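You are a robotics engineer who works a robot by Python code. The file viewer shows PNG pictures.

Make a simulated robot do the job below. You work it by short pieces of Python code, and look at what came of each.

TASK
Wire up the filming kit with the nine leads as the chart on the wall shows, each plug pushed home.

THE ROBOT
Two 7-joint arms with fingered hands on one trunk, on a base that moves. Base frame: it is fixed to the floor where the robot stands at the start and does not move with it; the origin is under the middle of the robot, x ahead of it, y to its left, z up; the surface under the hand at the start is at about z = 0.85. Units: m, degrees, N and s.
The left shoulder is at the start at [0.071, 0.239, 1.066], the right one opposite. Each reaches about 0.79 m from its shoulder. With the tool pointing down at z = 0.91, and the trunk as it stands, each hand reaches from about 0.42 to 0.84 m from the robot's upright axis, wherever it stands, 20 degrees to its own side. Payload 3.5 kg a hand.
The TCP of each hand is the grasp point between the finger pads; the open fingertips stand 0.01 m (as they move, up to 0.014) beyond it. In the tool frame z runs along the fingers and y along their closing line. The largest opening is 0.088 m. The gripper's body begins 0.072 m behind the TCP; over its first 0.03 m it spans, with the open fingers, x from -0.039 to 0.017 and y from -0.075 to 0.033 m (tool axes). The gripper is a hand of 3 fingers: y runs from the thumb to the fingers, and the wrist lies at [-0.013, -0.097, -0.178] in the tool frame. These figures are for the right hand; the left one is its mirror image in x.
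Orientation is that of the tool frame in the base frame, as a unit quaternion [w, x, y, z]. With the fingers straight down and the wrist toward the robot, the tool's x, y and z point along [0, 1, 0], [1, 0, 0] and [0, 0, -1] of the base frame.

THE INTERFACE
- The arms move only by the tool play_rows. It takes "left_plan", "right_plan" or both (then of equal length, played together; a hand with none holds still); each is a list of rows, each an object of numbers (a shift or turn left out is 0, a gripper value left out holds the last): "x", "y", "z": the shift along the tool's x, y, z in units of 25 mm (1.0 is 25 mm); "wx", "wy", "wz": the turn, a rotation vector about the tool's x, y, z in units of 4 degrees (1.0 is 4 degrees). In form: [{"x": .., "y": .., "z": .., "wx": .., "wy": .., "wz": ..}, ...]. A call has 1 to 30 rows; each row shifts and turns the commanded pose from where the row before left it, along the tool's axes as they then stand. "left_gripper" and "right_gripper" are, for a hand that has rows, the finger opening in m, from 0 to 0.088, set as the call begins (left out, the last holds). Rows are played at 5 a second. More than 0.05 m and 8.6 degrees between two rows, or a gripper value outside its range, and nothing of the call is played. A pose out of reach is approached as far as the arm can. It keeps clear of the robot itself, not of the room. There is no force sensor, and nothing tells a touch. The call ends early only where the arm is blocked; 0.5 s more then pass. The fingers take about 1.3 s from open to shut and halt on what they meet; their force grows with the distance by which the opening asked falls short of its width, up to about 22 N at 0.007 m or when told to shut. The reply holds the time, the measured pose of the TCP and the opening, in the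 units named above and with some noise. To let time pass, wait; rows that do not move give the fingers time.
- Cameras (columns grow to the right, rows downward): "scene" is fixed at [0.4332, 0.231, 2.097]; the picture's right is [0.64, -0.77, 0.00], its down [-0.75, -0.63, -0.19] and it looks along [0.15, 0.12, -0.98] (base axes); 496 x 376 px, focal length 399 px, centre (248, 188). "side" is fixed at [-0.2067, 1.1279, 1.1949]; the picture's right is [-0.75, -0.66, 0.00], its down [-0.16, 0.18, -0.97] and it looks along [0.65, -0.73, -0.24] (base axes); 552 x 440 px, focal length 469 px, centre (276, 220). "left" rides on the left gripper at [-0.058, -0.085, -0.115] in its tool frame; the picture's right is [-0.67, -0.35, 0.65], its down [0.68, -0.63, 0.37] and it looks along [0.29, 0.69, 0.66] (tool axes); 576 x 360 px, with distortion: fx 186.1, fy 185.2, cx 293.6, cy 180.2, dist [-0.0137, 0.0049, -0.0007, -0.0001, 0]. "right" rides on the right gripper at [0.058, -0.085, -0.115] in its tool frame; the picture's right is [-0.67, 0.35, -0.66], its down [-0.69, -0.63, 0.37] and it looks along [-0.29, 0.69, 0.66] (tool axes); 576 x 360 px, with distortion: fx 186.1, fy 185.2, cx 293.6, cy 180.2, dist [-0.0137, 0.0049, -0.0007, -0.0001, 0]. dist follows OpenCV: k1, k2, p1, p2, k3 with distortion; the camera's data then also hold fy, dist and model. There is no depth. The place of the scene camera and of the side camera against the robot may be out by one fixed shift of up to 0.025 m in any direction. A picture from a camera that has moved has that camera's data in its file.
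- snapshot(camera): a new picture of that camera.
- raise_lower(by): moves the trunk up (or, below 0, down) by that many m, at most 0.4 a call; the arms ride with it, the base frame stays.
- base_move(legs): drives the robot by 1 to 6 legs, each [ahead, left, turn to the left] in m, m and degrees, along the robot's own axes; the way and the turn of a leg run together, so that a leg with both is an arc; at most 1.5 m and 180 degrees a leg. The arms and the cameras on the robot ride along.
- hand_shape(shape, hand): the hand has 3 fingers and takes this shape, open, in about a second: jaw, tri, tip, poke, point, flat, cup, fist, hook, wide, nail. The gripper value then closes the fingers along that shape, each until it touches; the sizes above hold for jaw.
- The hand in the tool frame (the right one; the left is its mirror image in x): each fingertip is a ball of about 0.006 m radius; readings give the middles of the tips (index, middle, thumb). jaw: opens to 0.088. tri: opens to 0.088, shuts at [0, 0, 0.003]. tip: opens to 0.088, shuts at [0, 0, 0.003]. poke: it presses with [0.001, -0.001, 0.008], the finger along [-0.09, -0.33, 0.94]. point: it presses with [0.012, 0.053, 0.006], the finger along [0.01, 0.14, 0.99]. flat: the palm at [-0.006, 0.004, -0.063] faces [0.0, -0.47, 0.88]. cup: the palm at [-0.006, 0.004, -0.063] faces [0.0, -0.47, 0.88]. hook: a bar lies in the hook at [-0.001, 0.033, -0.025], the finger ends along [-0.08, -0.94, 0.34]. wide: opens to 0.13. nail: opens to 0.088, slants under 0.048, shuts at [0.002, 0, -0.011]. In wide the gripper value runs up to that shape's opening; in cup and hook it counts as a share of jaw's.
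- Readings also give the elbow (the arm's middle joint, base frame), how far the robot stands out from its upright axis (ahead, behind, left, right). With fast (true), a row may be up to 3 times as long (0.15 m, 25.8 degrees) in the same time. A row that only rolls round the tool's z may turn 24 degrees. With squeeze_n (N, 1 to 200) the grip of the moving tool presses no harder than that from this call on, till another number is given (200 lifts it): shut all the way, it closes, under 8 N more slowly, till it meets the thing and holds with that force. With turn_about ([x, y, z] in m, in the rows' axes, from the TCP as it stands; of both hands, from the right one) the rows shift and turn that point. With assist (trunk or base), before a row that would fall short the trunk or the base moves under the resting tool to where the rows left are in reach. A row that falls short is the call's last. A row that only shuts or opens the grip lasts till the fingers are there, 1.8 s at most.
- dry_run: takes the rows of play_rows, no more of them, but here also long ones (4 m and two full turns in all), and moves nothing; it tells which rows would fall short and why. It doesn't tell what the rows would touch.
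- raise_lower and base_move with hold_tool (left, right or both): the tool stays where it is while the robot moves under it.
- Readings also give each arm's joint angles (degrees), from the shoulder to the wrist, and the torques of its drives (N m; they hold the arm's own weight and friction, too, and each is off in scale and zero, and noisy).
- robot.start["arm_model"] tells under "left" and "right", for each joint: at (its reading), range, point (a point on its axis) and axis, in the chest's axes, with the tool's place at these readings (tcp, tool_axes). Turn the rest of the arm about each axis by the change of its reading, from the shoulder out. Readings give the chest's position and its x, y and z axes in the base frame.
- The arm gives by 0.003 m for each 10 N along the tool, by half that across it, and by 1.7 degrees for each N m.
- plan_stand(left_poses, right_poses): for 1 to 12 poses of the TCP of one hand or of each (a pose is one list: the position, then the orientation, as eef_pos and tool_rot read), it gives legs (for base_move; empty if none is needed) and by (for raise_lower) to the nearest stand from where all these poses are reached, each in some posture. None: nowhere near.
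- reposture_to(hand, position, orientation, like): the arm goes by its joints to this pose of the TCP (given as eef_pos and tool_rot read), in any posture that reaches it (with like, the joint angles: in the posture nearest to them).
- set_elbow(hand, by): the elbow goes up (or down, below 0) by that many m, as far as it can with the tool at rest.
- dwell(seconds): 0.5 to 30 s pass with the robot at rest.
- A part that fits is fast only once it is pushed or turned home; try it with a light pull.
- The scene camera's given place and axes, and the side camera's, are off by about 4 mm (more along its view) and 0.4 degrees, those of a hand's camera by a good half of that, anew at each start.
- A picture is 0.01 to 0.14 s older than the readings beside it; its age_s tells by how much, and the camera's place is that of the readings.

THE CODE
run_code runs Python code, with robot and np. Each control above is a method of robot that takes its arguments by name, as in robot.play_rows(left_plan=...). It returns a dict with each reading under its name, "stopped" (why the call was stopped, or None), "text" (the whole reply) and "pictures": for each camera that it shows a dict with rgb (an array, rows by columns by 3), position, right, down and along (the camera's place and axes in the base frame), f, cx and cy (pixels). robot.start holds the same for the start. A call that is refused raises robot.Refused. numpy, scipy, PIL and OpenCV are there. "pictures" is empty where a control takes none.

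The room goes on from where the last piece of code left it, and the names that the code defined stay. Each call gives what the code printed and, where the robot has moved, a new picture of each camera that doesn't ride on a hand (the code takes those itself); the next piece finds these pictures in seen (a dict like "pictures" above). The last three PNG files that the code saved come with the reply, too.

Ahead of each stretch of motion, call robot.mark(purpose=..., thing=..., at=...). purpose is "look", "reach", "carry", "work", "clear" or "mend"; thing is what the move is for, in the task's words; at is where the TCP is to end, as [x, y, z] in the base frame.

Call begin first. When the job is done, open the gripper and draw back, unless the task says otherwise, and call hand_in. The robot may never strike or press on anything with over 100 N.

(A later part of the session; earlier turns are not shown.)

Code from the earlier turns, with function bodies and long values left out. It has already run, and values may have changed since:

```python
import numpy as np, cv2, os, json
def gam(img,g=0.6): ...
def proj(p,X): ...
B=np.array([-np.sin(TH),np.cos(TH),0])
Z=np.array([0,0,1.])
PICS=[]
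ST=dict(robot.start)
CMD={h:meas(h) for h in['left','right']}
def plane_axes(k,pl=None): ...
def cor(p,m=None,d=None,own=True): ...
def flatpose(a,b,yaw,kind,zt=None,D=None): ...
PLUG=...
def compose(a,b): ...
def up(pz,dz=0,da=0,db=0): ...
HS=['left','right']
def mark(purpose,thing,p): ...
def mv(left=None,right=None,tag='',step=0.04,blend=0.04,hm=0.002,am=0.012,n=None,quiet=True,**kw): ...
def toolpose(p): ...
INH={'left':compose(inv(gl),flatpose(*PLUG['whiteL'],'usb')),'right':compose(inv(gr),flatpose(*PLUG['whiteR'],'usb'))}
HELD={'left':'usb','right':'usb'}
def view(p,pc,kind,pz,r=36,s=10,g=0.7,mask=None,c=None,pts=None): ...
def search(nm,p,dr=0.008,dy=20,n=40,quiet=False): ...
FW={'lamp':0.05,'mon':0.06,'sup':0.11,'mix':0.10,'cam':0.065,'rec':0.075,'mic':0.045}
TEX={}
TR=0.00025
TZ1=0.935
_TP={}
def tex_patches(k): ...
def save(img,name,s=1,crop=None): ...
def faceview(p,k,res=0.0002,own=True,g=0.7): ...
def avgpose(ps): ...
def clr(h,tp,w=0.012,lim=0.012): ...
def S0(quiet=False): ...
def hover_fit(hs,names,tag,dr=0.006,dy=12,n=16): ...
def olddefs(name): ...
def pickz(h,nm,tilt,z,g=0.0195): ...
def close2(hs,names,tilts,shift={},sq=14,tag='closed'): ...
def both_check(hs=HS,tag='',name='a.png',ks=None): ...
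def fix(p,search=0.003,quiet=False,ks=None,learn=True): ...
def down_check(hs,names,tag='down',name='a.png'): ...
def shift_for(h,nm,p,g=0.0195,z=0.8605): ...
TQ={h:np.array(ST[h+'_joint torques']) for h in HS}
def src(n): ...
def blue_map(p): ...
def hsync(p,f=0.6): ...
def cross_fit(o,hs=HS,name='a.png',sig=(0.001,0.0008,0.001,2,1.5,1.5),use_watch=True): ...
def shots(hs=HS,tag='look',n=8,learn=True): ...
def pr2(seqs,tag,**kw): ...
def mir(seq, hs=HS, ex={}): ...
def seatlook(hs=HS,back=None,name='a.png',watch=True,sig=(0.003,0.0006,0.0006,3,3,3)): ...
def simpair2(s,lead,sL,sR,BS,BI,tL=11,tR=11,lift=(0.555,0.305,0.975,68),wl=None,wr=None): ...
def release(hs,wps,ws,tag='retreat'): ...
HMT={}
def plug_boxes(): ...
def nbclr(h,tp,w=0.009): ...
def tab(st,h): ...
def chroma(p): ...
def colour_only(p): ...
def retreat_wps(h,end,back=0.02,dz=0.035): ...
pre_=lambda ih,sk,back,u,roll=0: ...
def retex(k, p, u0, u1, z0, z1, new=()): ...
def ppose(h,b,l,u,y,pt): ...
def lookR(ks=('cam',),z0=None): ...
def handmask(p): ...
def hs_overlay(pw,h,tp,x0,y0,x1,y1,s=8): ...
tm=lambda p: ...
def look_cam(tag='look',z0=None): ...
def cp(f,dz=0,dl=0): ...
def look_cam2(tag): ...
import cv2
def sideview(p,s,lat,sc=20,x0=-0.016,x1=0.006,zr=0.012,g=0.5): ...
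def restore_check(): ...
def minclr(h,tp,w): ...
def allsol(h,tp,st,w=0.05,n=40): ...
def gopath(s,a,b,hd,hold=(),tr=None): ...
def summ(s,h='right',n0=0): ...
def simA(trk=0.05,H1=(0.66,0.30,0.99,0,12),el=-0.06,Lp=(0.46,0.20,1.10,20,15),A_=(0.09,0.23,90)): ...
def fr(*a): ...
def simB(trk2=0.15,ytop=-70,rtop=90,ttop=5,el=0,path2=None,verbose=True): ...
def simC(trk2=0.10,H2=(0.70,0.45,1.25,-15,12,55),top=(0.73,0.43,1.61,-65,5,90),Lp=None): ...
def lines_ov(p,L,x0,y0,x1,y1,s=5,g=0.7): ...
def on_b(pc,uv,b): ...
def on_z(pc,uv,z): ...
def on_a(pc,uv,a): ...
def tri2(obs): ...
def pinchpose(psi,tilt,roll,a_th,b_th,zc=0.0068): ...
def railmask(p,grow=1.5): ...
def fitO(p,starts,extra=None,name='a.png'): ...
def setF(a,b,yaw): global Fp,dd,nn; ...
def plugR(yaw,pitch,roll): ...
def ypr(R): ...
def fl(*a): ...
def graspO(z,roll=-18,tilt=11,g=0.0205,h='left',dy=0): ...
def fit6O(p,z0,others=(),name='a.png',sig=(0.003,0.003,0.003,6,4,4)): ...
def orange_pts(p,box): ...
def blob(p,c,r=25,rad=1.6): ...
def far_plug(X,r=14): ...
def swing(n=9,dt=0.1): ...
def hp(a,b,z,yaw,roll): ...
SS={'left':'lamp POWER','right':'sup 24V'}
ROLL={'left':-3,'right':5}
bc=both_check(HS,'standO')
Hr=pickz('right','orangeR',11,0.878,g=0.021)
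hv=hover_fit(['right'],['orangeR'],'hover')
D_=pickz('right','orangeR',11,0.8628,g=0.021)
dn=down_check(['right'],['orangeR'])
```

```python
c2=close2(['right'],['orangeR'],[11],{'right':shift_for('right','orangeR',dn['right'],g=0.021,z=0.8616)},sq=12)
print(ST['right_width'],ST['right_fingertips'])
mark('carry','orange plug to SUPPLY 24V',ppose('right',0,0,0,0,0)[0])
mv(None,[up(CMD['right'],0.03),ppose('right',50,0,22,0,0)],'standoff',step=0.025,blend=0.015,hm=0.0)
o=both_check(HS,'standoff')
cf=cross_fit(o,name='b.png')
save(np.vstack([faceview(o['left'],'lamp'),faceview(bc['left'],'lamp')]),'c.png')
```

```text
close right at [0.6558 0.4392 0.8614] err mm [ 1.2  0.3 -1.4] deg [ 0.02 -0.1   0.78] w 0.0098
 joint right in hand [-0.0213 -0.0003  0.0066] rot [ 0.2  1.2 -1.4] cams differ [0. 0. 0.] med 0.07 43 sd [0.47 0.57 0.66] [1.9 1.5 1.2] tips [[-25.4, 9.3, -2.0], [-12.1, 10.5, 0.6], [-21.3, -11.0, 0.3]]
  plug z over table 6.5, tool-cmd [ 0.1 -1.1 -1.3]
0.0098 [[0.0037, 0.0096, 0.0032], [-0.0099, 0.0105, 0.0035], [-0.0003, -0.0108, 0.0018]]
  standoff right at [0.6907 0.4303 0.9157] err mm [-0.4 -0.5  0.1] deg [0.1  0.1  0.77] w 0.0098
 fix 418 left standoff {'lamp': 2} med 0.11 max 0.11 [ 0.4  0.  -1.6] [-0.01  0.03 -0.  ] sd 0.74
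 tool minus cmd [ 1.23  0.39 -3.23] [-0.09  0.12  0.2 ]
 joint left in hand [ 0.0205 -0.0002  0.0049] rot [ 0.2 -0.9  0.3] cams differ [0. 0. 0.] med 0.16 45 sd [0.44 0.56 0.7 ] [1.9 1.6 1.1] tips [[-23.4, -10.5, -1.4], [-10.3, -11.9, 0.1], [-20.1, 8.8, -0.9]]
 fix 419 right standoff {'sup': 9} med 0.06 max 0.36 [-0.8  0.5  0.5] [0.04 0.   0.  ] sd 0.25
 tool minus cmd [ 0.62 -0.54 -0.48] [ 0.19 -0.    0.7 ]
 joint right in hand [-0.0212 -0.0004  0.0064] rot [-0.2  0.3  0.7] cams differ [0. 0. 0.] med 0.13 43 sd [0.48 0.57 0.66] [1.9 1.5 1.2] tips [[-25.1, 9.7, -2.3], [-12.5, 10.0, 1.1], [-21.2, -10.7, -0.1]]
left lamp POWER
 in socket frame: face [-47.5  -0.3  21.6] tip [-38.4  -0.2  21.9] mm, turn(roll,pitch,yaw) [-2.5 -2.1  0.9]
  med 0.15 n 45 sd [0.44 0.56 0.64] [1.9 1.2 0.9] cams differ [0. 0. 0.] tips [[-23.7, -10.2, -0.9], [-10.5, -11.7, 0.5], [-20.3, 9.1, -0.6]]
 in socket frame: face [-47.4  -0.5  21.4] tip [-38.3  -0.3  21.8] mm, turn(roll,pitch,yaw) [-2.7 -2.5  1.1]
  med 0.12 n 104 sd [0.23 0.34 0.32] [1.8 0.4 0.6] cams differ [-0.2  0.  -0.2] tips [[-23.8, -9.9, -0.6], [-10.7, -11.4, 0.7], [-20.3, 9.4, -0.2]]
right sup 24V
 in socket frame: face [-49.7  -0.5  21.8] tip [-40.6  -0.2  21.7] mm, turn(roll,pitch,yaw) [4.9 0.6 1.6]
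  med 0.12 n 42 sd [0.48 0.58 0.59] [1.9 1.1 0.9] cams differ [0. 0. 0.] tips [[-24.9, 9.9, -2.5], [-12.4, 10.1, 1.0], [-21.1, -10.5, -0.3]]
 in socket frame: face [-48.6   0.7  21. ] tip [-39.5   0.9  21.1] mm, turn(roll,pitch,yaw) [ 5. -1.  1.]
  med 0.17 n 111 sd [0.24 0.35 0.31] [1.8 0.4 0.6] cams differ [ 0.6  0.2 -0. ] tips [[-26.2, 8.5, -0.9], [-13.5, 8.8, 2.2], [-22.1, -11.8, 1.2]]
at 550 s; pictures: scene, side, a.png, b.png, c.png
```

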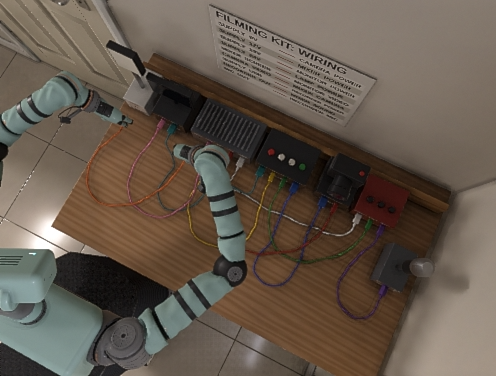

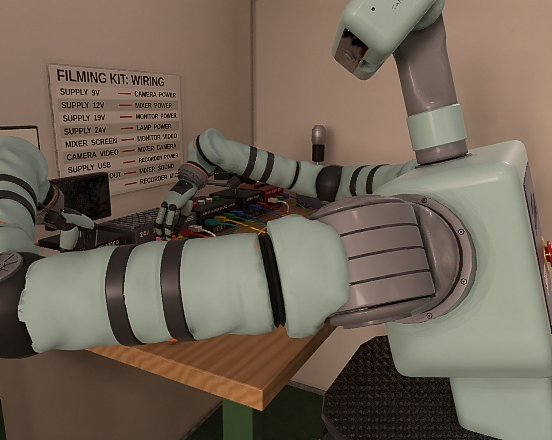

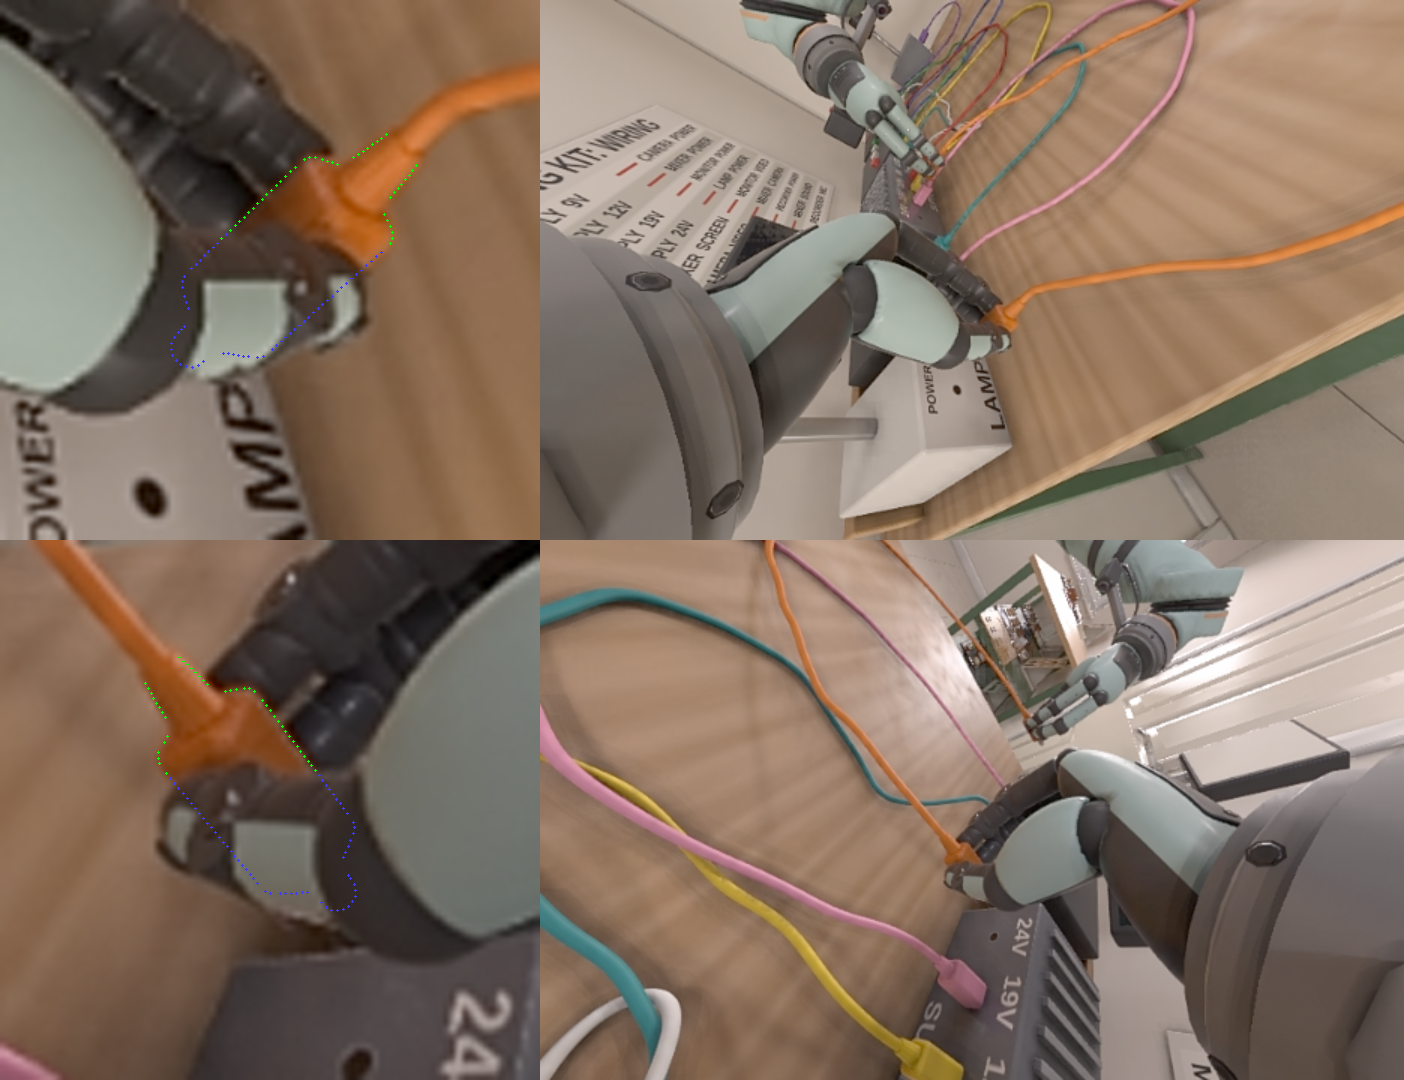

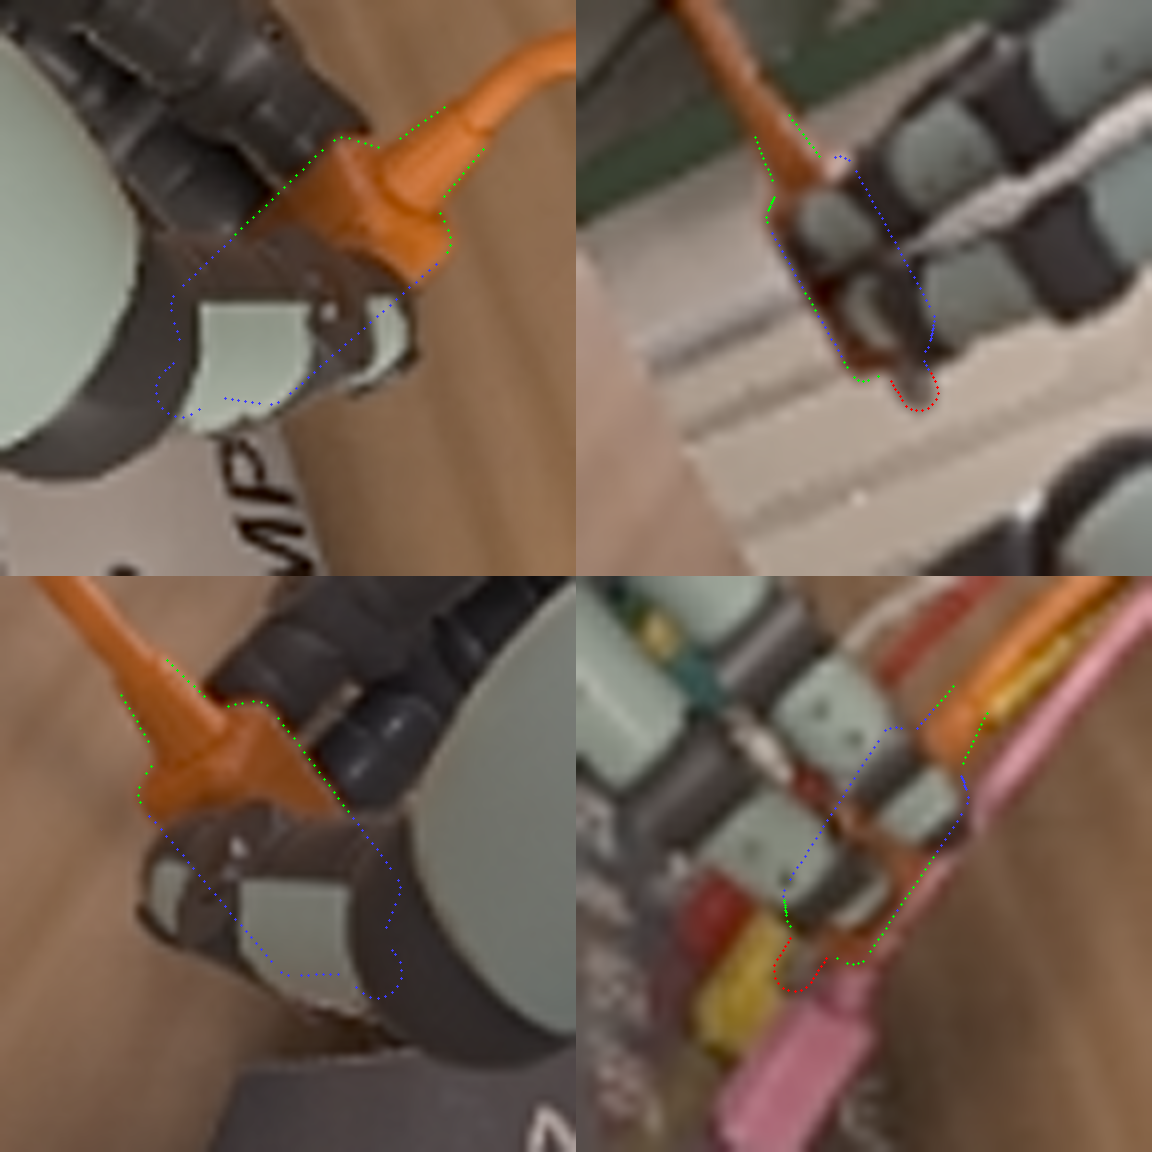

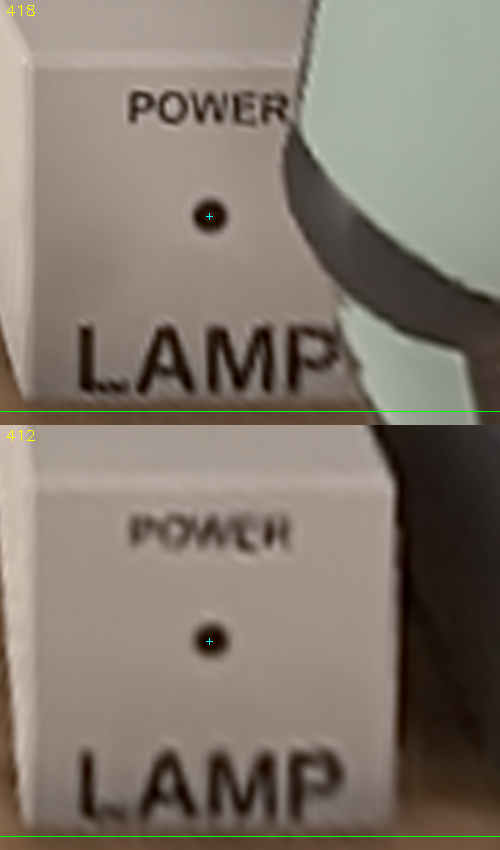

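```python
print(olddefs('tex_obs')[-1][2])
p=o['left']; im=gam(p['rgb']).astype(np.uint8).copy(); cn,_=cv2.findContours(HMT['left'].astype(np.uint8),cv2.RETR_EXTERNAL,cv2.CHAIN_APPROX_NONE); 
im=cv2.resize(im,None,fx=5,fy=5,interpolation=cv2.INTER_CUBIC); cv2.drawContours(im,[c*5+2 for c in cn],-1,(255,0,0),1)
O,U,N=plane_axes('lamp')
for t_ in tex_patches('lamp'):
    q=proj(cor(p),np.array([O+U*(t_['u']+i*t_['hw'])+Z*(t_['z']+j*t_['hh']) for i,j in((1,1),(1,-1),(-1,-1),(-1,1))])); cv2.polylines(im,[np.round(q*5).astype(np.int32)],True,(0,255,0),1)
save(im[600:1800,800:1900],'a.png'); print([(round(t_['u'],4),t_['z']) for t_ in tex_patches('lamp')])
save((255*(TEX['lamp']-TEX['lamp'].min())/np.ptp(TEX['lamp']))[...,None].repeat(3,2),'b.png')
```

```text
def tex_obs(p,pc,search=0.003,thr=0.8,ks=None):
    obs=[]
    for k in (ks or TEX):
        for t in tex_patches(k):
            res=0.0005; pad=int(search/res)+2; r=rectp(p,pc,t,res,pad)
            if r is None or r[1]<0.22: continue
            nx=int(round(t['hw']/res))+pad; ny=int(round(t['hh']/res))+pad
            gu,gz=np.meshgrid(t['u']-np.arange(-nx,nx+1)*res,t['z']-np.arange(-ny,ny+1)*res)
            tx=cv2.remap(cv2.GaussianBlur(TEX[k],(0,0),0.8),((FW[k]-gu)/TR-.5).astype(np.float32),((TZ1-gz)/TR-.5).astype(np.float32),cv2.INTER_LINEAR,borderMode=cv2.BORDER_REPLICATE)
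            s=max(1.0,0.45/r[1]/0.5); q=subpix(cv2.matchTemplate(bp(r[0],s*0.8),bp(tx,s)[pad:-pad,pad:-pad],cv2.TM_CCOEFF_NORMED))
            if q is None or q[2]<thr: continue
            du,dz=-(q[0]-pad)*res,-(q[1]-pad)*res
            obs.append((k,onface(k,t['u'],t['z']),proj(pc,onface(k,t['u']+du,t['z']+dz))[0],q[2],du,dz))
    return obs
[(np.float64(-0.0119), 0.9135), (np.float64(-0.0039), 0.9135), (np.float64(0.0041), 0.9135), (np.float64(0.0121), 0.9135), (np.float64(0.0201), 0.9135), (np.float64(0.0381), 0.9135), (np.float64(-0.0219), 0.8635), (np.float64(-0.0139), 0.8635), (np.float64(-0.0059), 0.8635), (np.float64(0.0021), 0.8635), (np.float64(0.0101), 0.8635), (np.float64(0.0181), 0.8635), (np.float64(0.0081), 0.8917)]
at 550 s; pictures: a.png, b.png
```

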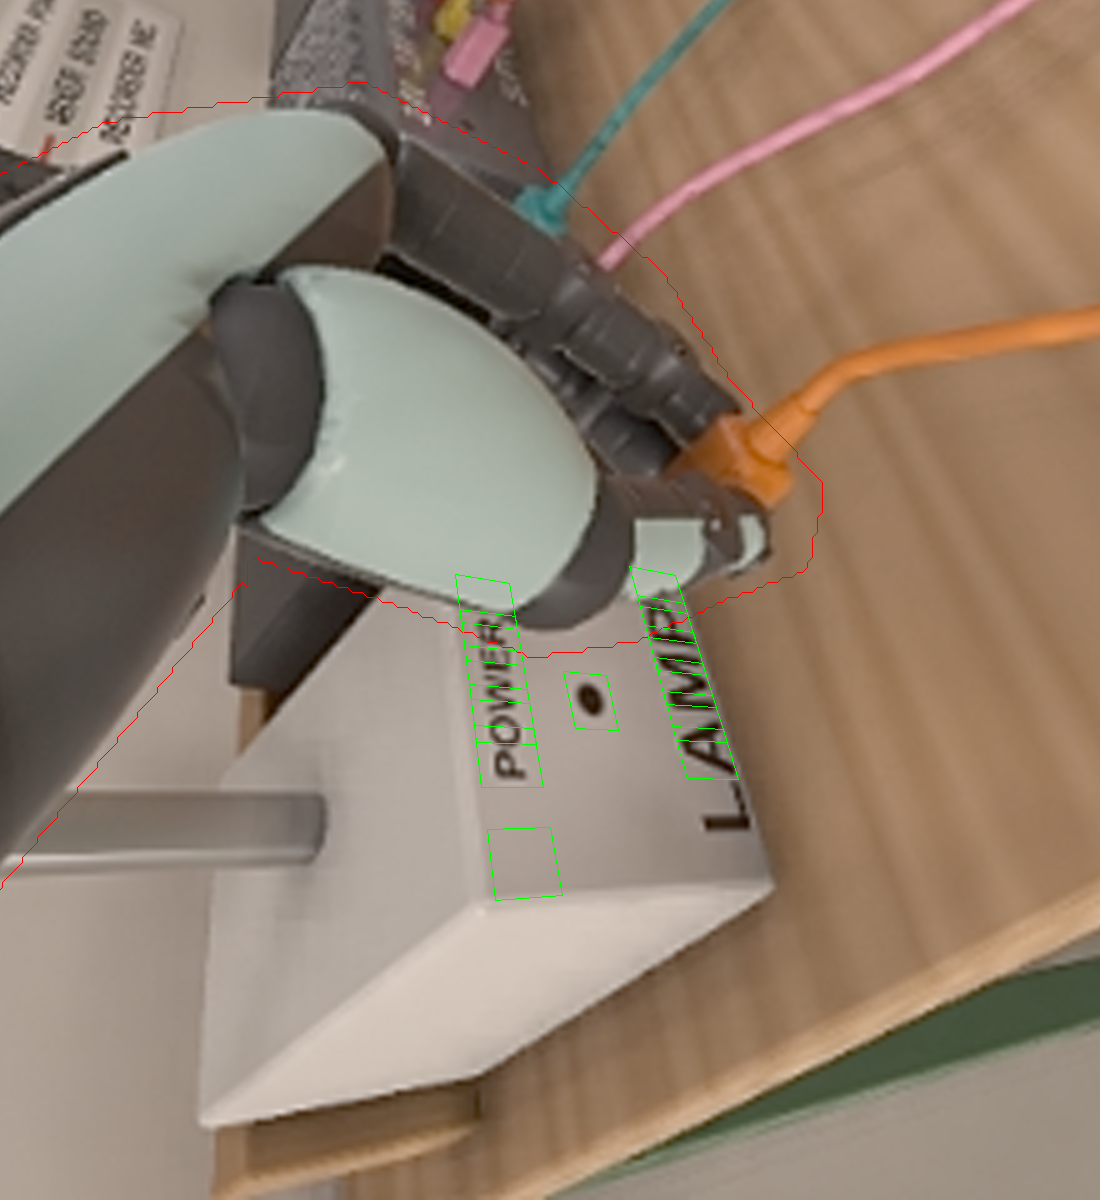

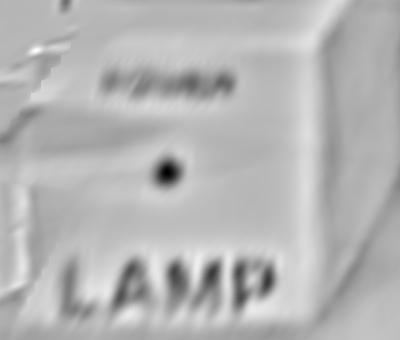

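```python
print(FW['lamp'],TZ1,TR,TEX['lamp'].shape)
retex('lamp',o['left'],-0.004,min(0.049,FW['lamp']-0.001),0.853,0.927,new=[(0.0315,0.8635,0.0055,0.0075),(0.0265,0.8635,0.0055,0.0075),(0.0235,0.9135,0.004,0.0050),(0.019,0.9135,0.004,0.0050),(0.034,0.860,0.0035,0.004),(0.0335,0.868,0.0035,0.004)])
_TP[('lamp',id(TEX['lamp']))]=[t_ for t_ in tex_patches('lamp') if not(abs(t_['u']-0.0381)<1e-3 and t_['z']>0.9)]
pchk=dict(o['left']); PICS.append(pchk); pchk['id']=len(PICS)-1; fix(pchk,learn=False)
for n in ['pr2','mir','shots','seatlook']: print(olddefs(n)[-1][2])
for h in HS: INH[h]=avgpose([cf[h][0],cf[h][1],cf[h][1]]); hsync(o[h],0.7)
print({h:clr(h,ppose(h,0,0,0,0,0),0.007) for h in HS})
```

```text
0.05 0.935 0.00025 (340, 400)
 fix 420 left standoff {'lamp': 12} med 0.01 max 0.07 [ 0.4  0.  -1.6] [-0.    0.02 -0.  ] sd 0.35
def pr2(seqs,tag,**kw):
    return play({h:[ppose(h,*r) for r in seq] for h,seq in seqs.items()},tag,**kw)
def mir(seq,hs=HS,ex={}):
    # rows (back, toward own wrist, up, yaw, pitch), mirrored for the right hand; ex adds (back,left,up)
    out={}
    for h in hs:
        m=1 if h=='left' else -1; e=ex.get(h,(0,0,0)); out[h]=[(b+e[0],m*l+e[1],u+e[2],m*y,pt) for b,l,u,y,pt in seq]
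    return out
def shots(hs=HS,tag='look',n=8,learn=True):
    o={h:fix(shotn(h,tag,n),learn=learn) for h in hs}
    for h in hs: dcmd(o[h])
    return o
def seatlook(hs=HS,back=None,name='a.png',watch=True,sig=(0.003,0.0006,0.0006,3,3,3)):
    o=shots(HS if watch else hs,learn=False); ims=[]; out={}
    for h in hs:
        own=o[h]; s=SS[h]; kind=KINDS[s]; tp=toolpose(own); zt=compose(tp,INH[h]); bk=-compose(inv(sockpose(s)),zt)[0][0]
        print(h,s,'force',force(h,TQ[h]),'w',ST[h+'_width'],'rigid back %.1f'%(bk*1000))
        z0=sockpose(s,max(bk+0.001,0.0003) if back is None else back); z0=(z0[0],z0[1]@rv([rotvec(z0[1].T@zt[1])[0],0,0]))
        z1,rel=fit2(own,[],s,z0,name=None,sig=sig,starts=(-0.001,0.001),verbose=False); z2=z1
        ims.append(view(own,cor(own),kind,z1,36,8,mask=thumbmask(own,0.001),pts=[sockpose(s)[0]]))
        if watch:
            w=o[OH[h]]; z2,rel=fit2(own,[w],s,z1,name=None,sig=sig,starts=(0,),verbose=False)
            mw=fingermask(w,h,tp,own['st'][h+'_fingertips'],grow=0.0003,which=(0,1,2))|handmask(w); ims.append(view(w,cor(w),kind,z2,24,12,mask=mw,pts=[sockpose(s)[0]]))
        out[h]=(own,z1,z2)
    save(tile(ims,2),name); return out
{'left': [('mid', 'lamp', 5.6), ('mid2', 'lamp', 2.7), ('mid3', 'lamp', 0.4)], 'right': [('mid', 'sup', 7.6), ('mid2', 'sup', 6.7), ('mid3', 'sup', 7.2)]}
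at 550 s; pictures: none, as the robot has not moved
```

```python
tpL=toolpose(o['left']); c=proj(cor(o['right']),tpL[0])[0].astype(int)
im=hs_overlay(o['right'],'left',tpL,c[0]-25,c[1]-45,c[0]+65,c[1]+25,s=12)
zp=compose(tpL,INH['left']); pcr=cor(o['right'])
for lat in(-0.034,-0.018):
    for zz in np.arange(-0.005,0.06,0.002):
        u=proj(pcr,zp[0]+B*lat+Z*zz)[0]; cv2.circle(im,(int((u[0]-c[0]+25)*12),int((u[1]-c[1]+45)*12)),1,(255,0,0) if lat<-0.03 else (0,0,255),-1)
save(im,'a.png'); print(ST['left_fingertips'],ypr(tpL[1]),ypr(zp[1]))
```

```text
[[-0.0035, 0.0089, 0.0039], [0.0096, 0.0111, 0.0038], [0.001, -0.0102, 0.0037]] [  4.4  -7.5 176.6] [ 1.1 -2.3 -2.6]
at 550 s; pictures: a.png
```

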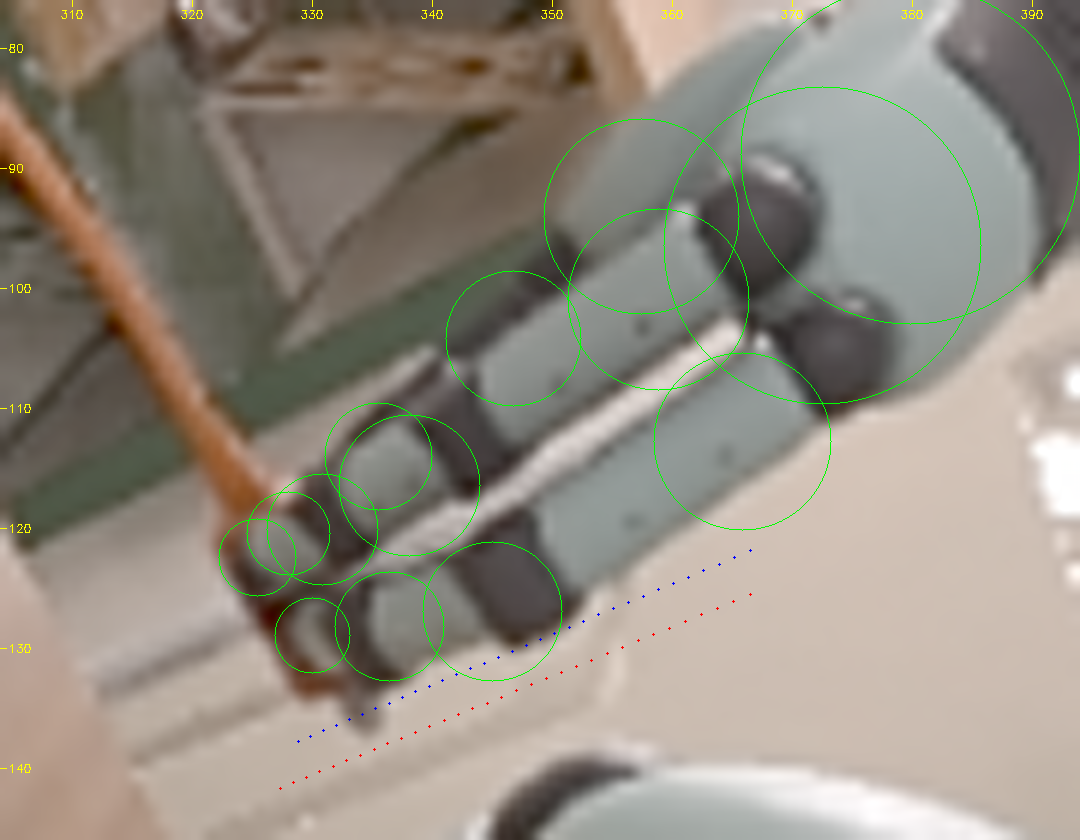

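```python
for n in ['pr2','mir','seatlook','cross_fit','release','retreat_wps','hsync','shots','force','mark','ppose']:
    try: print(src(n))
    except Exception as e: print(n,e)
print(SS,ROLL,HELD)
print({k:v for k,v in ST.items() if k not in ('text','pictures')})
```

```text
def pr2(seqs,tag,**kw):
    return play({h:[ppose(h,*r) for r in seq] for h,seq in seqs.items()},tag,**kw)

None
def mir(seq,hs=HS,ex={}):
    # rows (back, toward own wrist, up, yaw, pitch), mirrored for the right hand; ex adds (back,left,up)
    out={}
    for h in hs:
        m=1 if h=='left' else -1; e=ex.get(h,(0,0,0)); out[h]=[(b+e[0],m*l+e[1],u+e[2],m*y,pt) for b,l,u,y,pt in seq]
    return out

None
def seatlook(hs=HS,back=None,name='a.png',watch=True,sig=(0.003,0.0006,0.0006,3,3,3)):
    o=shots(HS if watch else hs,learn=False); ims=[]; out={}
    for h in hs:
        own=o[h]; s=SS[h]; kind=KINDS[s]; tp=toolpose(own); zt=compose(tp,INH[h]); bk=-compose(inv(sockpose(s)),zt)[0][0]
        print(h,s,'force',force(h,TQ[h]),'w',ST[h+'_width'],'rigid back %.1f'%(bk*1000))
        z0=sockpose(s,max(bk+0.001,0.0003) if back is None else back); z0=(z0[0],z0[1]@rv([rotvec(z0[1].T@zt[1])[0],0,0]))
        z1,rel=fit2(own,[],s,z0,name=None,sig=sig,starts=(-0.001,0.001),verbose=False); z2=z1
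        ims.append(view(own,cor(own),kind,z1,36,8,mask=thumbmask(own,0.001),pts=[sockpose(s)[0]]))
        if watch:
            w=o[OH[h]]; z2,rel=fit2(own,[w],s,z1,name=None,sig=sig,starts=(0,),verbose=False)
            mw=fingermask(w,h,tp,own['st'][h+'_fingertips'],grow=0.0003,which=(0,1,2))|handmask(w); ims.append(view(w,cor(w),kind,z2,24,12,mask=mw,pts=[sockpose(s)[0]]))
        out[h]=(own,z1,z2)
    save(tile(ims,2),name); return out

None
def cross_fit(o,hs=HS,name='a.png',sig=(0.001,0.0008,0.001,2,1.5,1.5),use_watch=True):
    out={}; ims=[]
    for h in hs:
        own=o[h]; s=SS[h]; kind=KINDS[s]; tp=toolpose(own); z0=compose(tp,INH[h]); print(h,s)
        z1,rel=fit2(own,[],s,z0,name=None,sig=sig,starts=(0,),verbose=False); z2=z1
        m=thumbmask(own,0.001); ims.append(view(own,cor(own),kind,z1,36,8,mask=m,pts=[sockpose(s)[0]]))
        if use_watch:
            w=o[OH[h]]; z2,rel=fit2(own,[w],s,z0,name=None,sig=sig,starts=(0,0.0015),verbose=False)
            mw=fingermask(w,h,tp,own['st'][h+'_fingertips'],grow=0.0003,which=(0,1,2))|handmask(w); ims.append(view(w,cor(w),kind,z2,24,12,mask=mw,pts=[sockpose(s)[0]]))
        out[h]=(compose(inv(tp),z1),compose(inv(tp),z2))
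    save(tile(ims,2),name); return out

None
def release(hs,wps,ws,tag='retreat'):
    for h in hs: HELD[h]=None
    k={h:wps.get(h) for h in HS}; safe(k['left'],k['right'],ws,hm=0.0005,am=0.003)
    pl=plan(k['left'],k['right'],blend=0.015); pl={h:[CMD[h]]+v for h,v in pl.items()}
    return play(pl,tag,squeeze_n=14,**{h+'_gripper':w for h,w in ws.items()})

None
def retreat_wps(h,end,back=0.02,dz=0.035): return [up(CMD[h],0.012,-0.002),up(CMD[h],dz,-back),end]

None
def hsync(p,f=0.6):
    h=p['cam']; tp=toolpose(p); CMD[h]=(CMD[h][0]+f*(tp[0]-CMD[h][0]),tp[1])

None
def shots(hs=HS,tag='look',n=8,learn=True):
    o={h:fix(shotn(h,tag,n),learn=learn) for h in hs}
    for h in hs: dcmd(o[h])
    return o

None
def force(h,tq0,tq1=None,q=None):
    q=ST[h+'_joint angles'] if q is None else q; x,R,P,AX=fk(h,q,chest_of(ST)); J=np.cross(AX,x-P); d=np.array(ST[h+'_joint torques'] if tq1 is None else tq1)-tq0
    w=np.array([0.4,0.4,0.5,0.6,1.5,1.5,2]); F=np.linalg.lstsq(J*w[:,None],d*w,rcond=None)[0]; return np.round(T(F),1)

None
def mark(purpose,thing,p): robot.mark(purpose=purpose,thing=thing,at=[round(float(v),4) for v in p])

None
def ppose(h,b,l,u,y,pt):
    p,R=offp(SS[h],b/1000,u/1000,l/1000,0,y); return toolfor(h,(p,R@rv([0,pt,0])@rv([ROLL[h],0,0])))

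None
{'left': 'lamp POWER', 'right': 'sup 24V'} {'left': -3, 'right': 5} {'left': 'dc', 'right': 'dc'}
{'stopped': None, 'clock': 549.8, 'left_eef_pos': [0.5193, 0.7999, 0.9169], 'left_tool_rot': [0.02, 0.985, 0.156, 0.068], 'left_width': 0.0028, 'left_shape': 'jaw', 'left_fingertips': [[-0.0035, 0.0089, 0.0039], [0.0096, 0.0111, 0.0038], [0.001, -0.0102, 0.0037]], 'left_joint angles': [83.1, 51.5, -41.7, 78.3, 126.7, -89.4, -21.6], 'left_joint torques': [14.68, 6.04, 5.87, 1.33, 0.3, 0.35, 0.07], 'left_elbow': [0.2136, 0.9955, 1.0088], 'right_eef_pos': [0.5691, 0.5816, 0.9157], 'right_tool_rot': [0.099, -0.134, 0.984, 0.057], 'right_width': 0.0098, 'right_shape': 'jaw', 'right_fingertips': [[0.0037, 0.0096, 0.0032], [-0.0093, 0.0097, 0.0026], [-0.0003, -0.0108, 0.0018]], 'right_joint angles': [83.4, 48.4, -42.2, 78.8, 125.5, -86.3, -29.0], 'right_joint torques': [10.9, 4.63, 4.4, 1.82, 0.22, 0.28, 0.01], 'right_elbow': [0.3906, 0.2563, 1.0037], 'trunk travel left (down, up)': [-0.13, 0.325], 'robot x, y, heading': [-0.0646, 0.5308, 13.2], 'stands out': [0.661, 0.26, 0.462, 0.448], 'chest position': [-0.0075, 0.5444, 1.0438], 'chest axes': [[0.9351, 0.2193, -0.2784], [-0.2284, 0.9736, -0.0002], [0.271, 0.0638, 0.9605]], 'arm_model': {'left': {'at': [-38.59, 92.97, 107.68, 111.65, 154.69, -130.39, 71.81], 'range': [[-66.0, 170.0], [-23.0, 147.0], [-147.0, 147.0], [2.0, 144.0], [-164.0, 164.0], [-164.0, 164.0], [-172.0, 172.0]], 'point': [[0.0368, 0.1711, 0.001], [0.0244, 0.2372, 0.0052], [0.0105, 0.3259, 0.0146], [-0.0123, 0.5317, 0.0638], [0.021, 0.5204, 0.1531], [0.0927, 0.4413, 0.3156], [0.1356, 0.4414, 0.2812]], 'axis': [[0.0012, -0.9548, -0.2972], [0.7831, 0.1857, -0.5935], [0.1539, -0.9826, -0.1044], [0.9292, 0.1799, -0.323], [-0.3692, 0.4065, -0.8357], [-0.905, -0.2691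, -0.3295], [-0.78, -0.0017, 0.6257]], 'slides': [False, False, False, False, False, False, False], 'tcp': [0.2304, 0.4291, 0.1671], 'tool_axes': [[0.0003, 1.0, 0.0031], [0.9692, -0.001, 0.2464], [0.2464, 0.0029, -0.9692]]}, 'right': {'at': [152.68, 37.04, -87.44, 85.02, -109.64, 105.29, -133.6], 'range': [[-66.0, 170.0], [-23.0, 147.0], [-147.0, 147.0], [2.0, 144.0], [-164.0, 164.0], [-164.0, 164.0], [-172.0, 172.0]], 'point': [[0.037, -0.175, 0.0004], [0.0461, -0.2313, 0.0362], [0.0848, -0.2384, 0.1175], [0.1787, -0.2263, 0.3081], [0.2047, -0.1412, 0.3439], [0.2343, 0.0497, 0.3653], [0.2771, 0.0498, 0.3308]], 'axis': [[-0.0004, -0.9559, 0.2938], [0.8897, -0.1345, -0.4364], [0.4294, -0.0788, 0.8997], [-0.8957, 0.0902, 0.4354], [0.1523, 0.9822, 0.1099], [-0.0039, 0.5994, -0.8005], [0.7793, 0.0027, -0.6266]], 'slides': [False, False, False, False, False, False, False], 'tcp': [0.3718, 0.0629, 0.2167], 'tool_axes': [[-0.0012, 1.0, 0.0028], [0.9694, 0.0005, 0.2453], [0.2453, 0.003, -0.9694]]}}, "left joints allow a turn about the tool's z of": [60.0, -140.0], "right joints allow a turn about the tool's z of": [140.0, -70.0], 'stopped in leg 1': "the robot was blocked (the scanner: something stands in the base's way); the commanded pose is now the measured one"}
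at 550 s; pictures: none, as the robot has not moved
```

```python
seq=mir([(34,0,7,0,0),(24,0,1,0,0),(18,0,0,0,0),(13.5,0,0,0,0)])
mark('carry','orange lead plugs to lamp POWER and supply 24V',ppose('left',*seq['left'][-1])[0])
r=pr2(seq,'orange in')
for h in HS: TQ[h]=np.array(ST[h+'_joint torques'])
o=shots(); cf=cross_fit(o)
for h in HS: print(h,ST[h+'_width'],np.round(INH[h][0]*1000,1),[np.round(c[0]*1000,1) for c in cf[h]])
```

```text
orange in left at [0.7283 0.6561 0.8965] err mm [-0.3  0.7  1.4] deg [-0.03 -0.27  0.06] w 0.0027
  orange in right at [0.7265 0.4314 0.8943] err mm [-0.6  1.   0.2] deg [-0.25 -0.05 -0.22] w 0.0098
 fix 421 left look {'lamp': 5} med 0.04 max 0.07 [ 0.3  0.6 -1.6] [0.01 0.02 0.  ] sd 0.72
 fix 422 right look {'sup': 6} med 0.06 max 0.13 [-0.2  0.   0.2] [ 0.04 -0.01 -0.02] sd 0.23
 tool minus cmd [-0.11  0.44 -0.54] [-0.08 -0.31  0.14]
 tool minus cmd [ 0.23 -0.08  0.14] [-0.25 -0.04 -0.24]
left lamp POWER
 in socket frame: face [-13.3   0.3  -0.7] tip [-4.2  0.4 -0.5] mm, turn(roll,pitch,yaw) [-2.8 -1.   0.1]
  med 0.18 n 46 sd [0.42 0.56 0.65] [1.9 1.2 0.9] cams differ [0. 0. 0.] tips [[-24.0, -9.9, -0.1], [-10.9, -11.4, 1.1], [-20.3, 10.0, 0.5]]
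 in socket frame: face [-13.4   0.5  -0.6] tip [-4.3  0.5 -0.4] mm, turn(roll,pitch,yaw) [-2.7 -1.3  0.5]
  med 0.16 n 109 sd [0.22 0.34 0.32] [1.8 0.4 0.6] cams differ [-0.2  0.1 -0.1] tips [[-24.0, -9.9, -0.0], [-10.9, -11.4, 1.1], [-20.2, 10.0, 0.5]]
right sup 24V
 in socket frame: face [-13.5  -0.4   0.1] tip [-4.3 -0.5 -0. ] mm, turn(roll,pitch,yaw) [ 4.8  0.6 -0.4]
  med 0.14 n 43 sd [0.47 0.57 0.6 ] [1.9 1.1 1. ] cams differ [0. 0. 0.] tips [[-25.6, 9.1, -1.7], [-13.0, 9.4, 1.7], [-21.6, -11.3, 0.6]]
 in socket frame: face [-13.    0.1  -0.4] tip [-3.9  0.  -0.5] mm, turn(roll,pitch,yaw) [ 4.2  0.2 -0.8]
  med 0.19 n 112 sd [0.25 0.36 0.32] [1.8 0.5 0.6] cams differ [ 0.1  0.1 -0.2] tips [[-26.1, 8.4, -0.8], [-13.5, 8.8, 2.4], [-22.0, -11.9, 1.1]]
left 0.0027 [20.7  0.2  5.3] [array([21. ,  0.3,  5.6]), array([20.9,  0.2,  5.5])]
right 0.0098 [-21.7   0.2   7. ] [array([-21.5,   0. ,   7. ]), array([-21.8,   0.5,   7.6])]
at 551 s; pictures: scene, side, a.png
```

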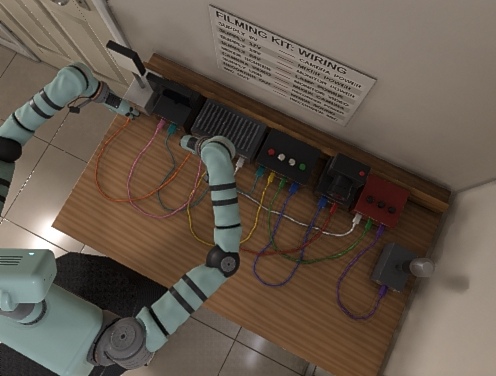

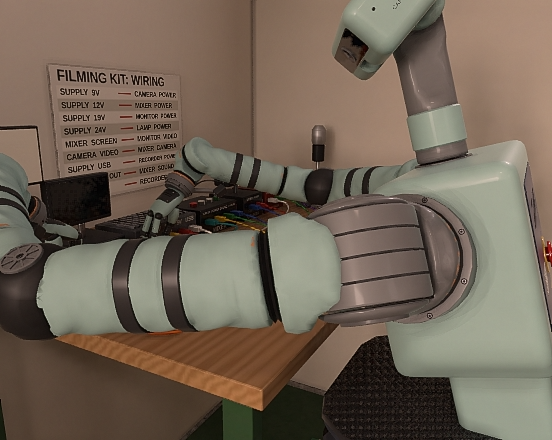

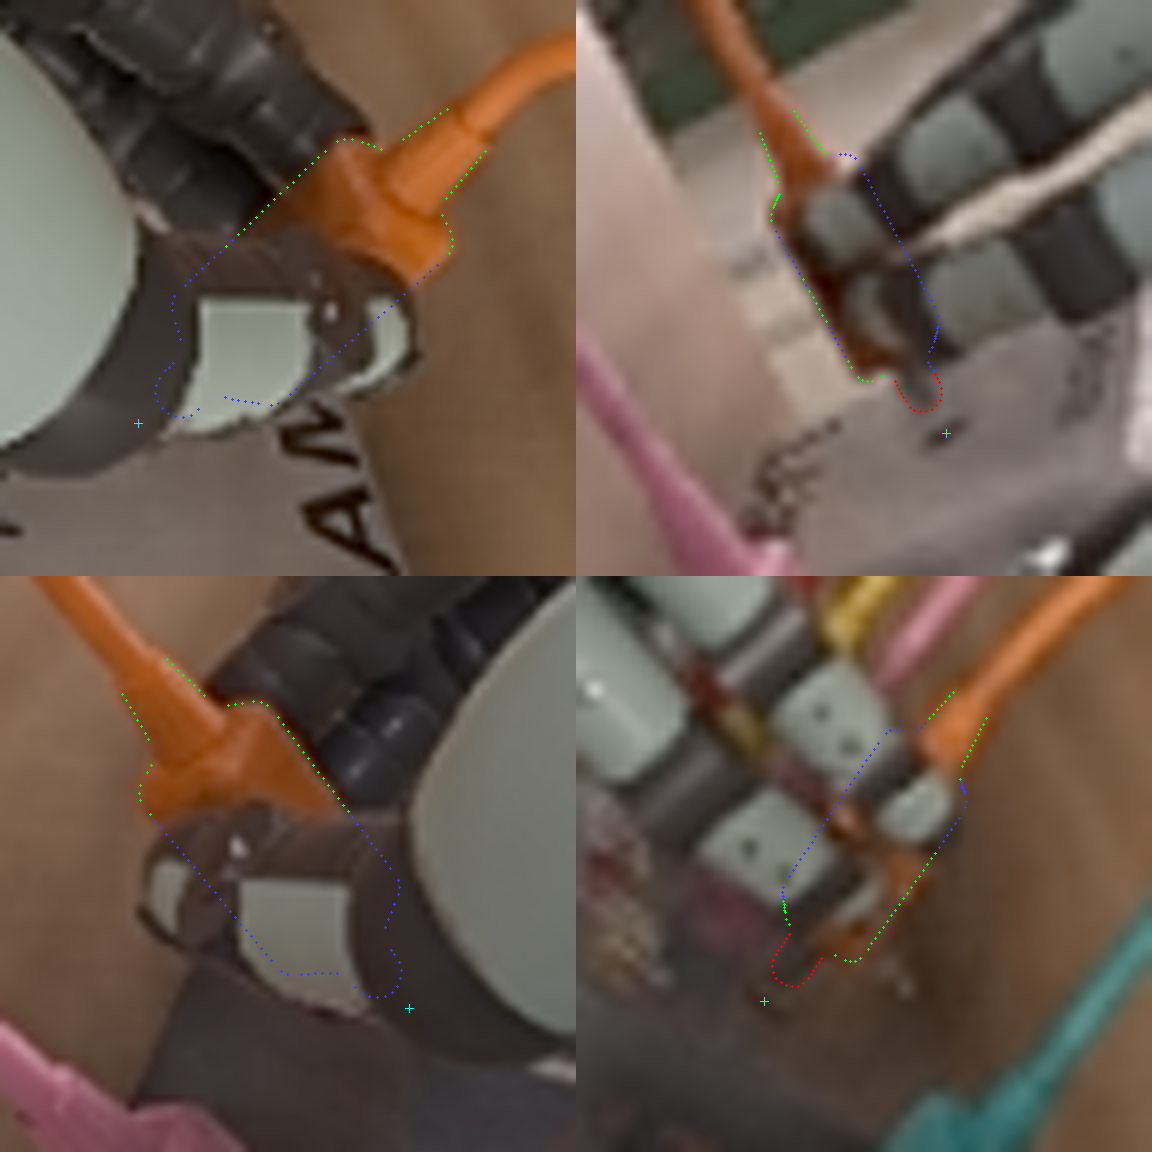

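```python
for h in HS:
    INH[h]=avgpose([cf[h][0],cf[h][1],cf[h][1]]); hsync(o[h],0.7)
seq=mir([(12.3,0,0,0,0),(10.6,0,0,0,0),(8.8,0,0,0,0),(6.8,0,0,0,0),(4.6,0,0,0,0)])
mark('work','orange lead plugs into lamp POWER and supply 24V',ppose('left',0,0,0,0,0)[0])
r=pr2(seq,'orange feed')
so=seatlook()
```

```text
orange feed left at [0.737  0.6552 0.8969] err mm [-0.3 -0.4  1.2] deg [ 0.16  0.16 -0.21] w 0.0024
  orange feed right at [0.7333 0.4309 0.8938] err mm [-2.6  0.8 -0.5] deg [ 0.01  0.2  -0.02] w 0.0098
 fix 423 left look {'mon': 1, 'lamp': 5} med 0.08 max 0.26 [-0.2  1.7 -0.2] [ 0.03 -0.03 -0.09] sd 0.38
 fix 424 right look {'sup': 6} med 0.12 max 0.22 [0.5 0.4 1.1] [ 0.03 -0.02 -0.02] sd 0.23
 tool minus cmd [-2.34  0.03  1.72] [ 0.21  0.18 -0.33]
 tool minus cmd [-1.59  0.3  -0.06] [ 0.13  0.09 -0.1 ]
left lamp POWER force [ 3.2 -0.5 -0.5] w 0.0024 rigid back 6.9
 in socket frame: face [-6.6 -0.6  0.5] tip [ 2.5 -0.5  0.5] mm, turn(roll,pitch,yaw) [-2.   0.1  0.8]
  med 0.12 n 46 sd [0.5  0.43 0.47] [2.7 2.1 1.5] cams differ [0. 0. 0.] tips [[-24.6, -8.9, 1.3], [-11.5, -10.7, 2.4], [-20.4, 10.9, 1.5]]
 in socket frame: face [-6.8 -0.5  0.8] tip [ 2.3 -0.5  0.8] mm, turn(roll,pitch,yaw) [-1.8  0.3  0.3]
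  med 0.15 n 117 sd [0.21 0.33 0.29] [2.4 0.4 0.6] cams differ [-0.2  0.1  0. ] tips [[-24.2, -9.2, 0.9], [-11.1, -10.8, 2.1], [-20.2, 10.6, 1.1]]
right sup 24V force [ 4.1 -0.7 -0.4] w 0.0098 rigid back 6.2
 in socket frame: face [-7.4  0.3  0.4] tip [1.7 0.5 0.3] mm, turn(roll,pitch,yaw) [4.7 0.4 1.4]
  med 0.11 n 44 sd [0.63 0.44 0.44] [2.7 2.  1.7] cams differ [0. 0. 0.] tips [[-26.1, 9.4, -2.5], [-11.2, 9.8, 1.7], [-21.0, -11.2, 0.3]]
 in socket frame: face [-7.2  0.3  0.4] tip [1.9 0.4 0.5] mm, turn(roll,pitch,yaw) [ 4.1 -0.5  0.8]
  med 0.13 n 102 sd [0.26 0.33 0.3 ] [2.6 0.5 0.6] cams differ [-0.2  0.  -0.2] tips [[-26.4, 9.1, -2.0], [-11.5, 9.6, 1.9], [-21.1, -11.4, 0.4]]
at 553 s; pictures: scene, side, a.png
```

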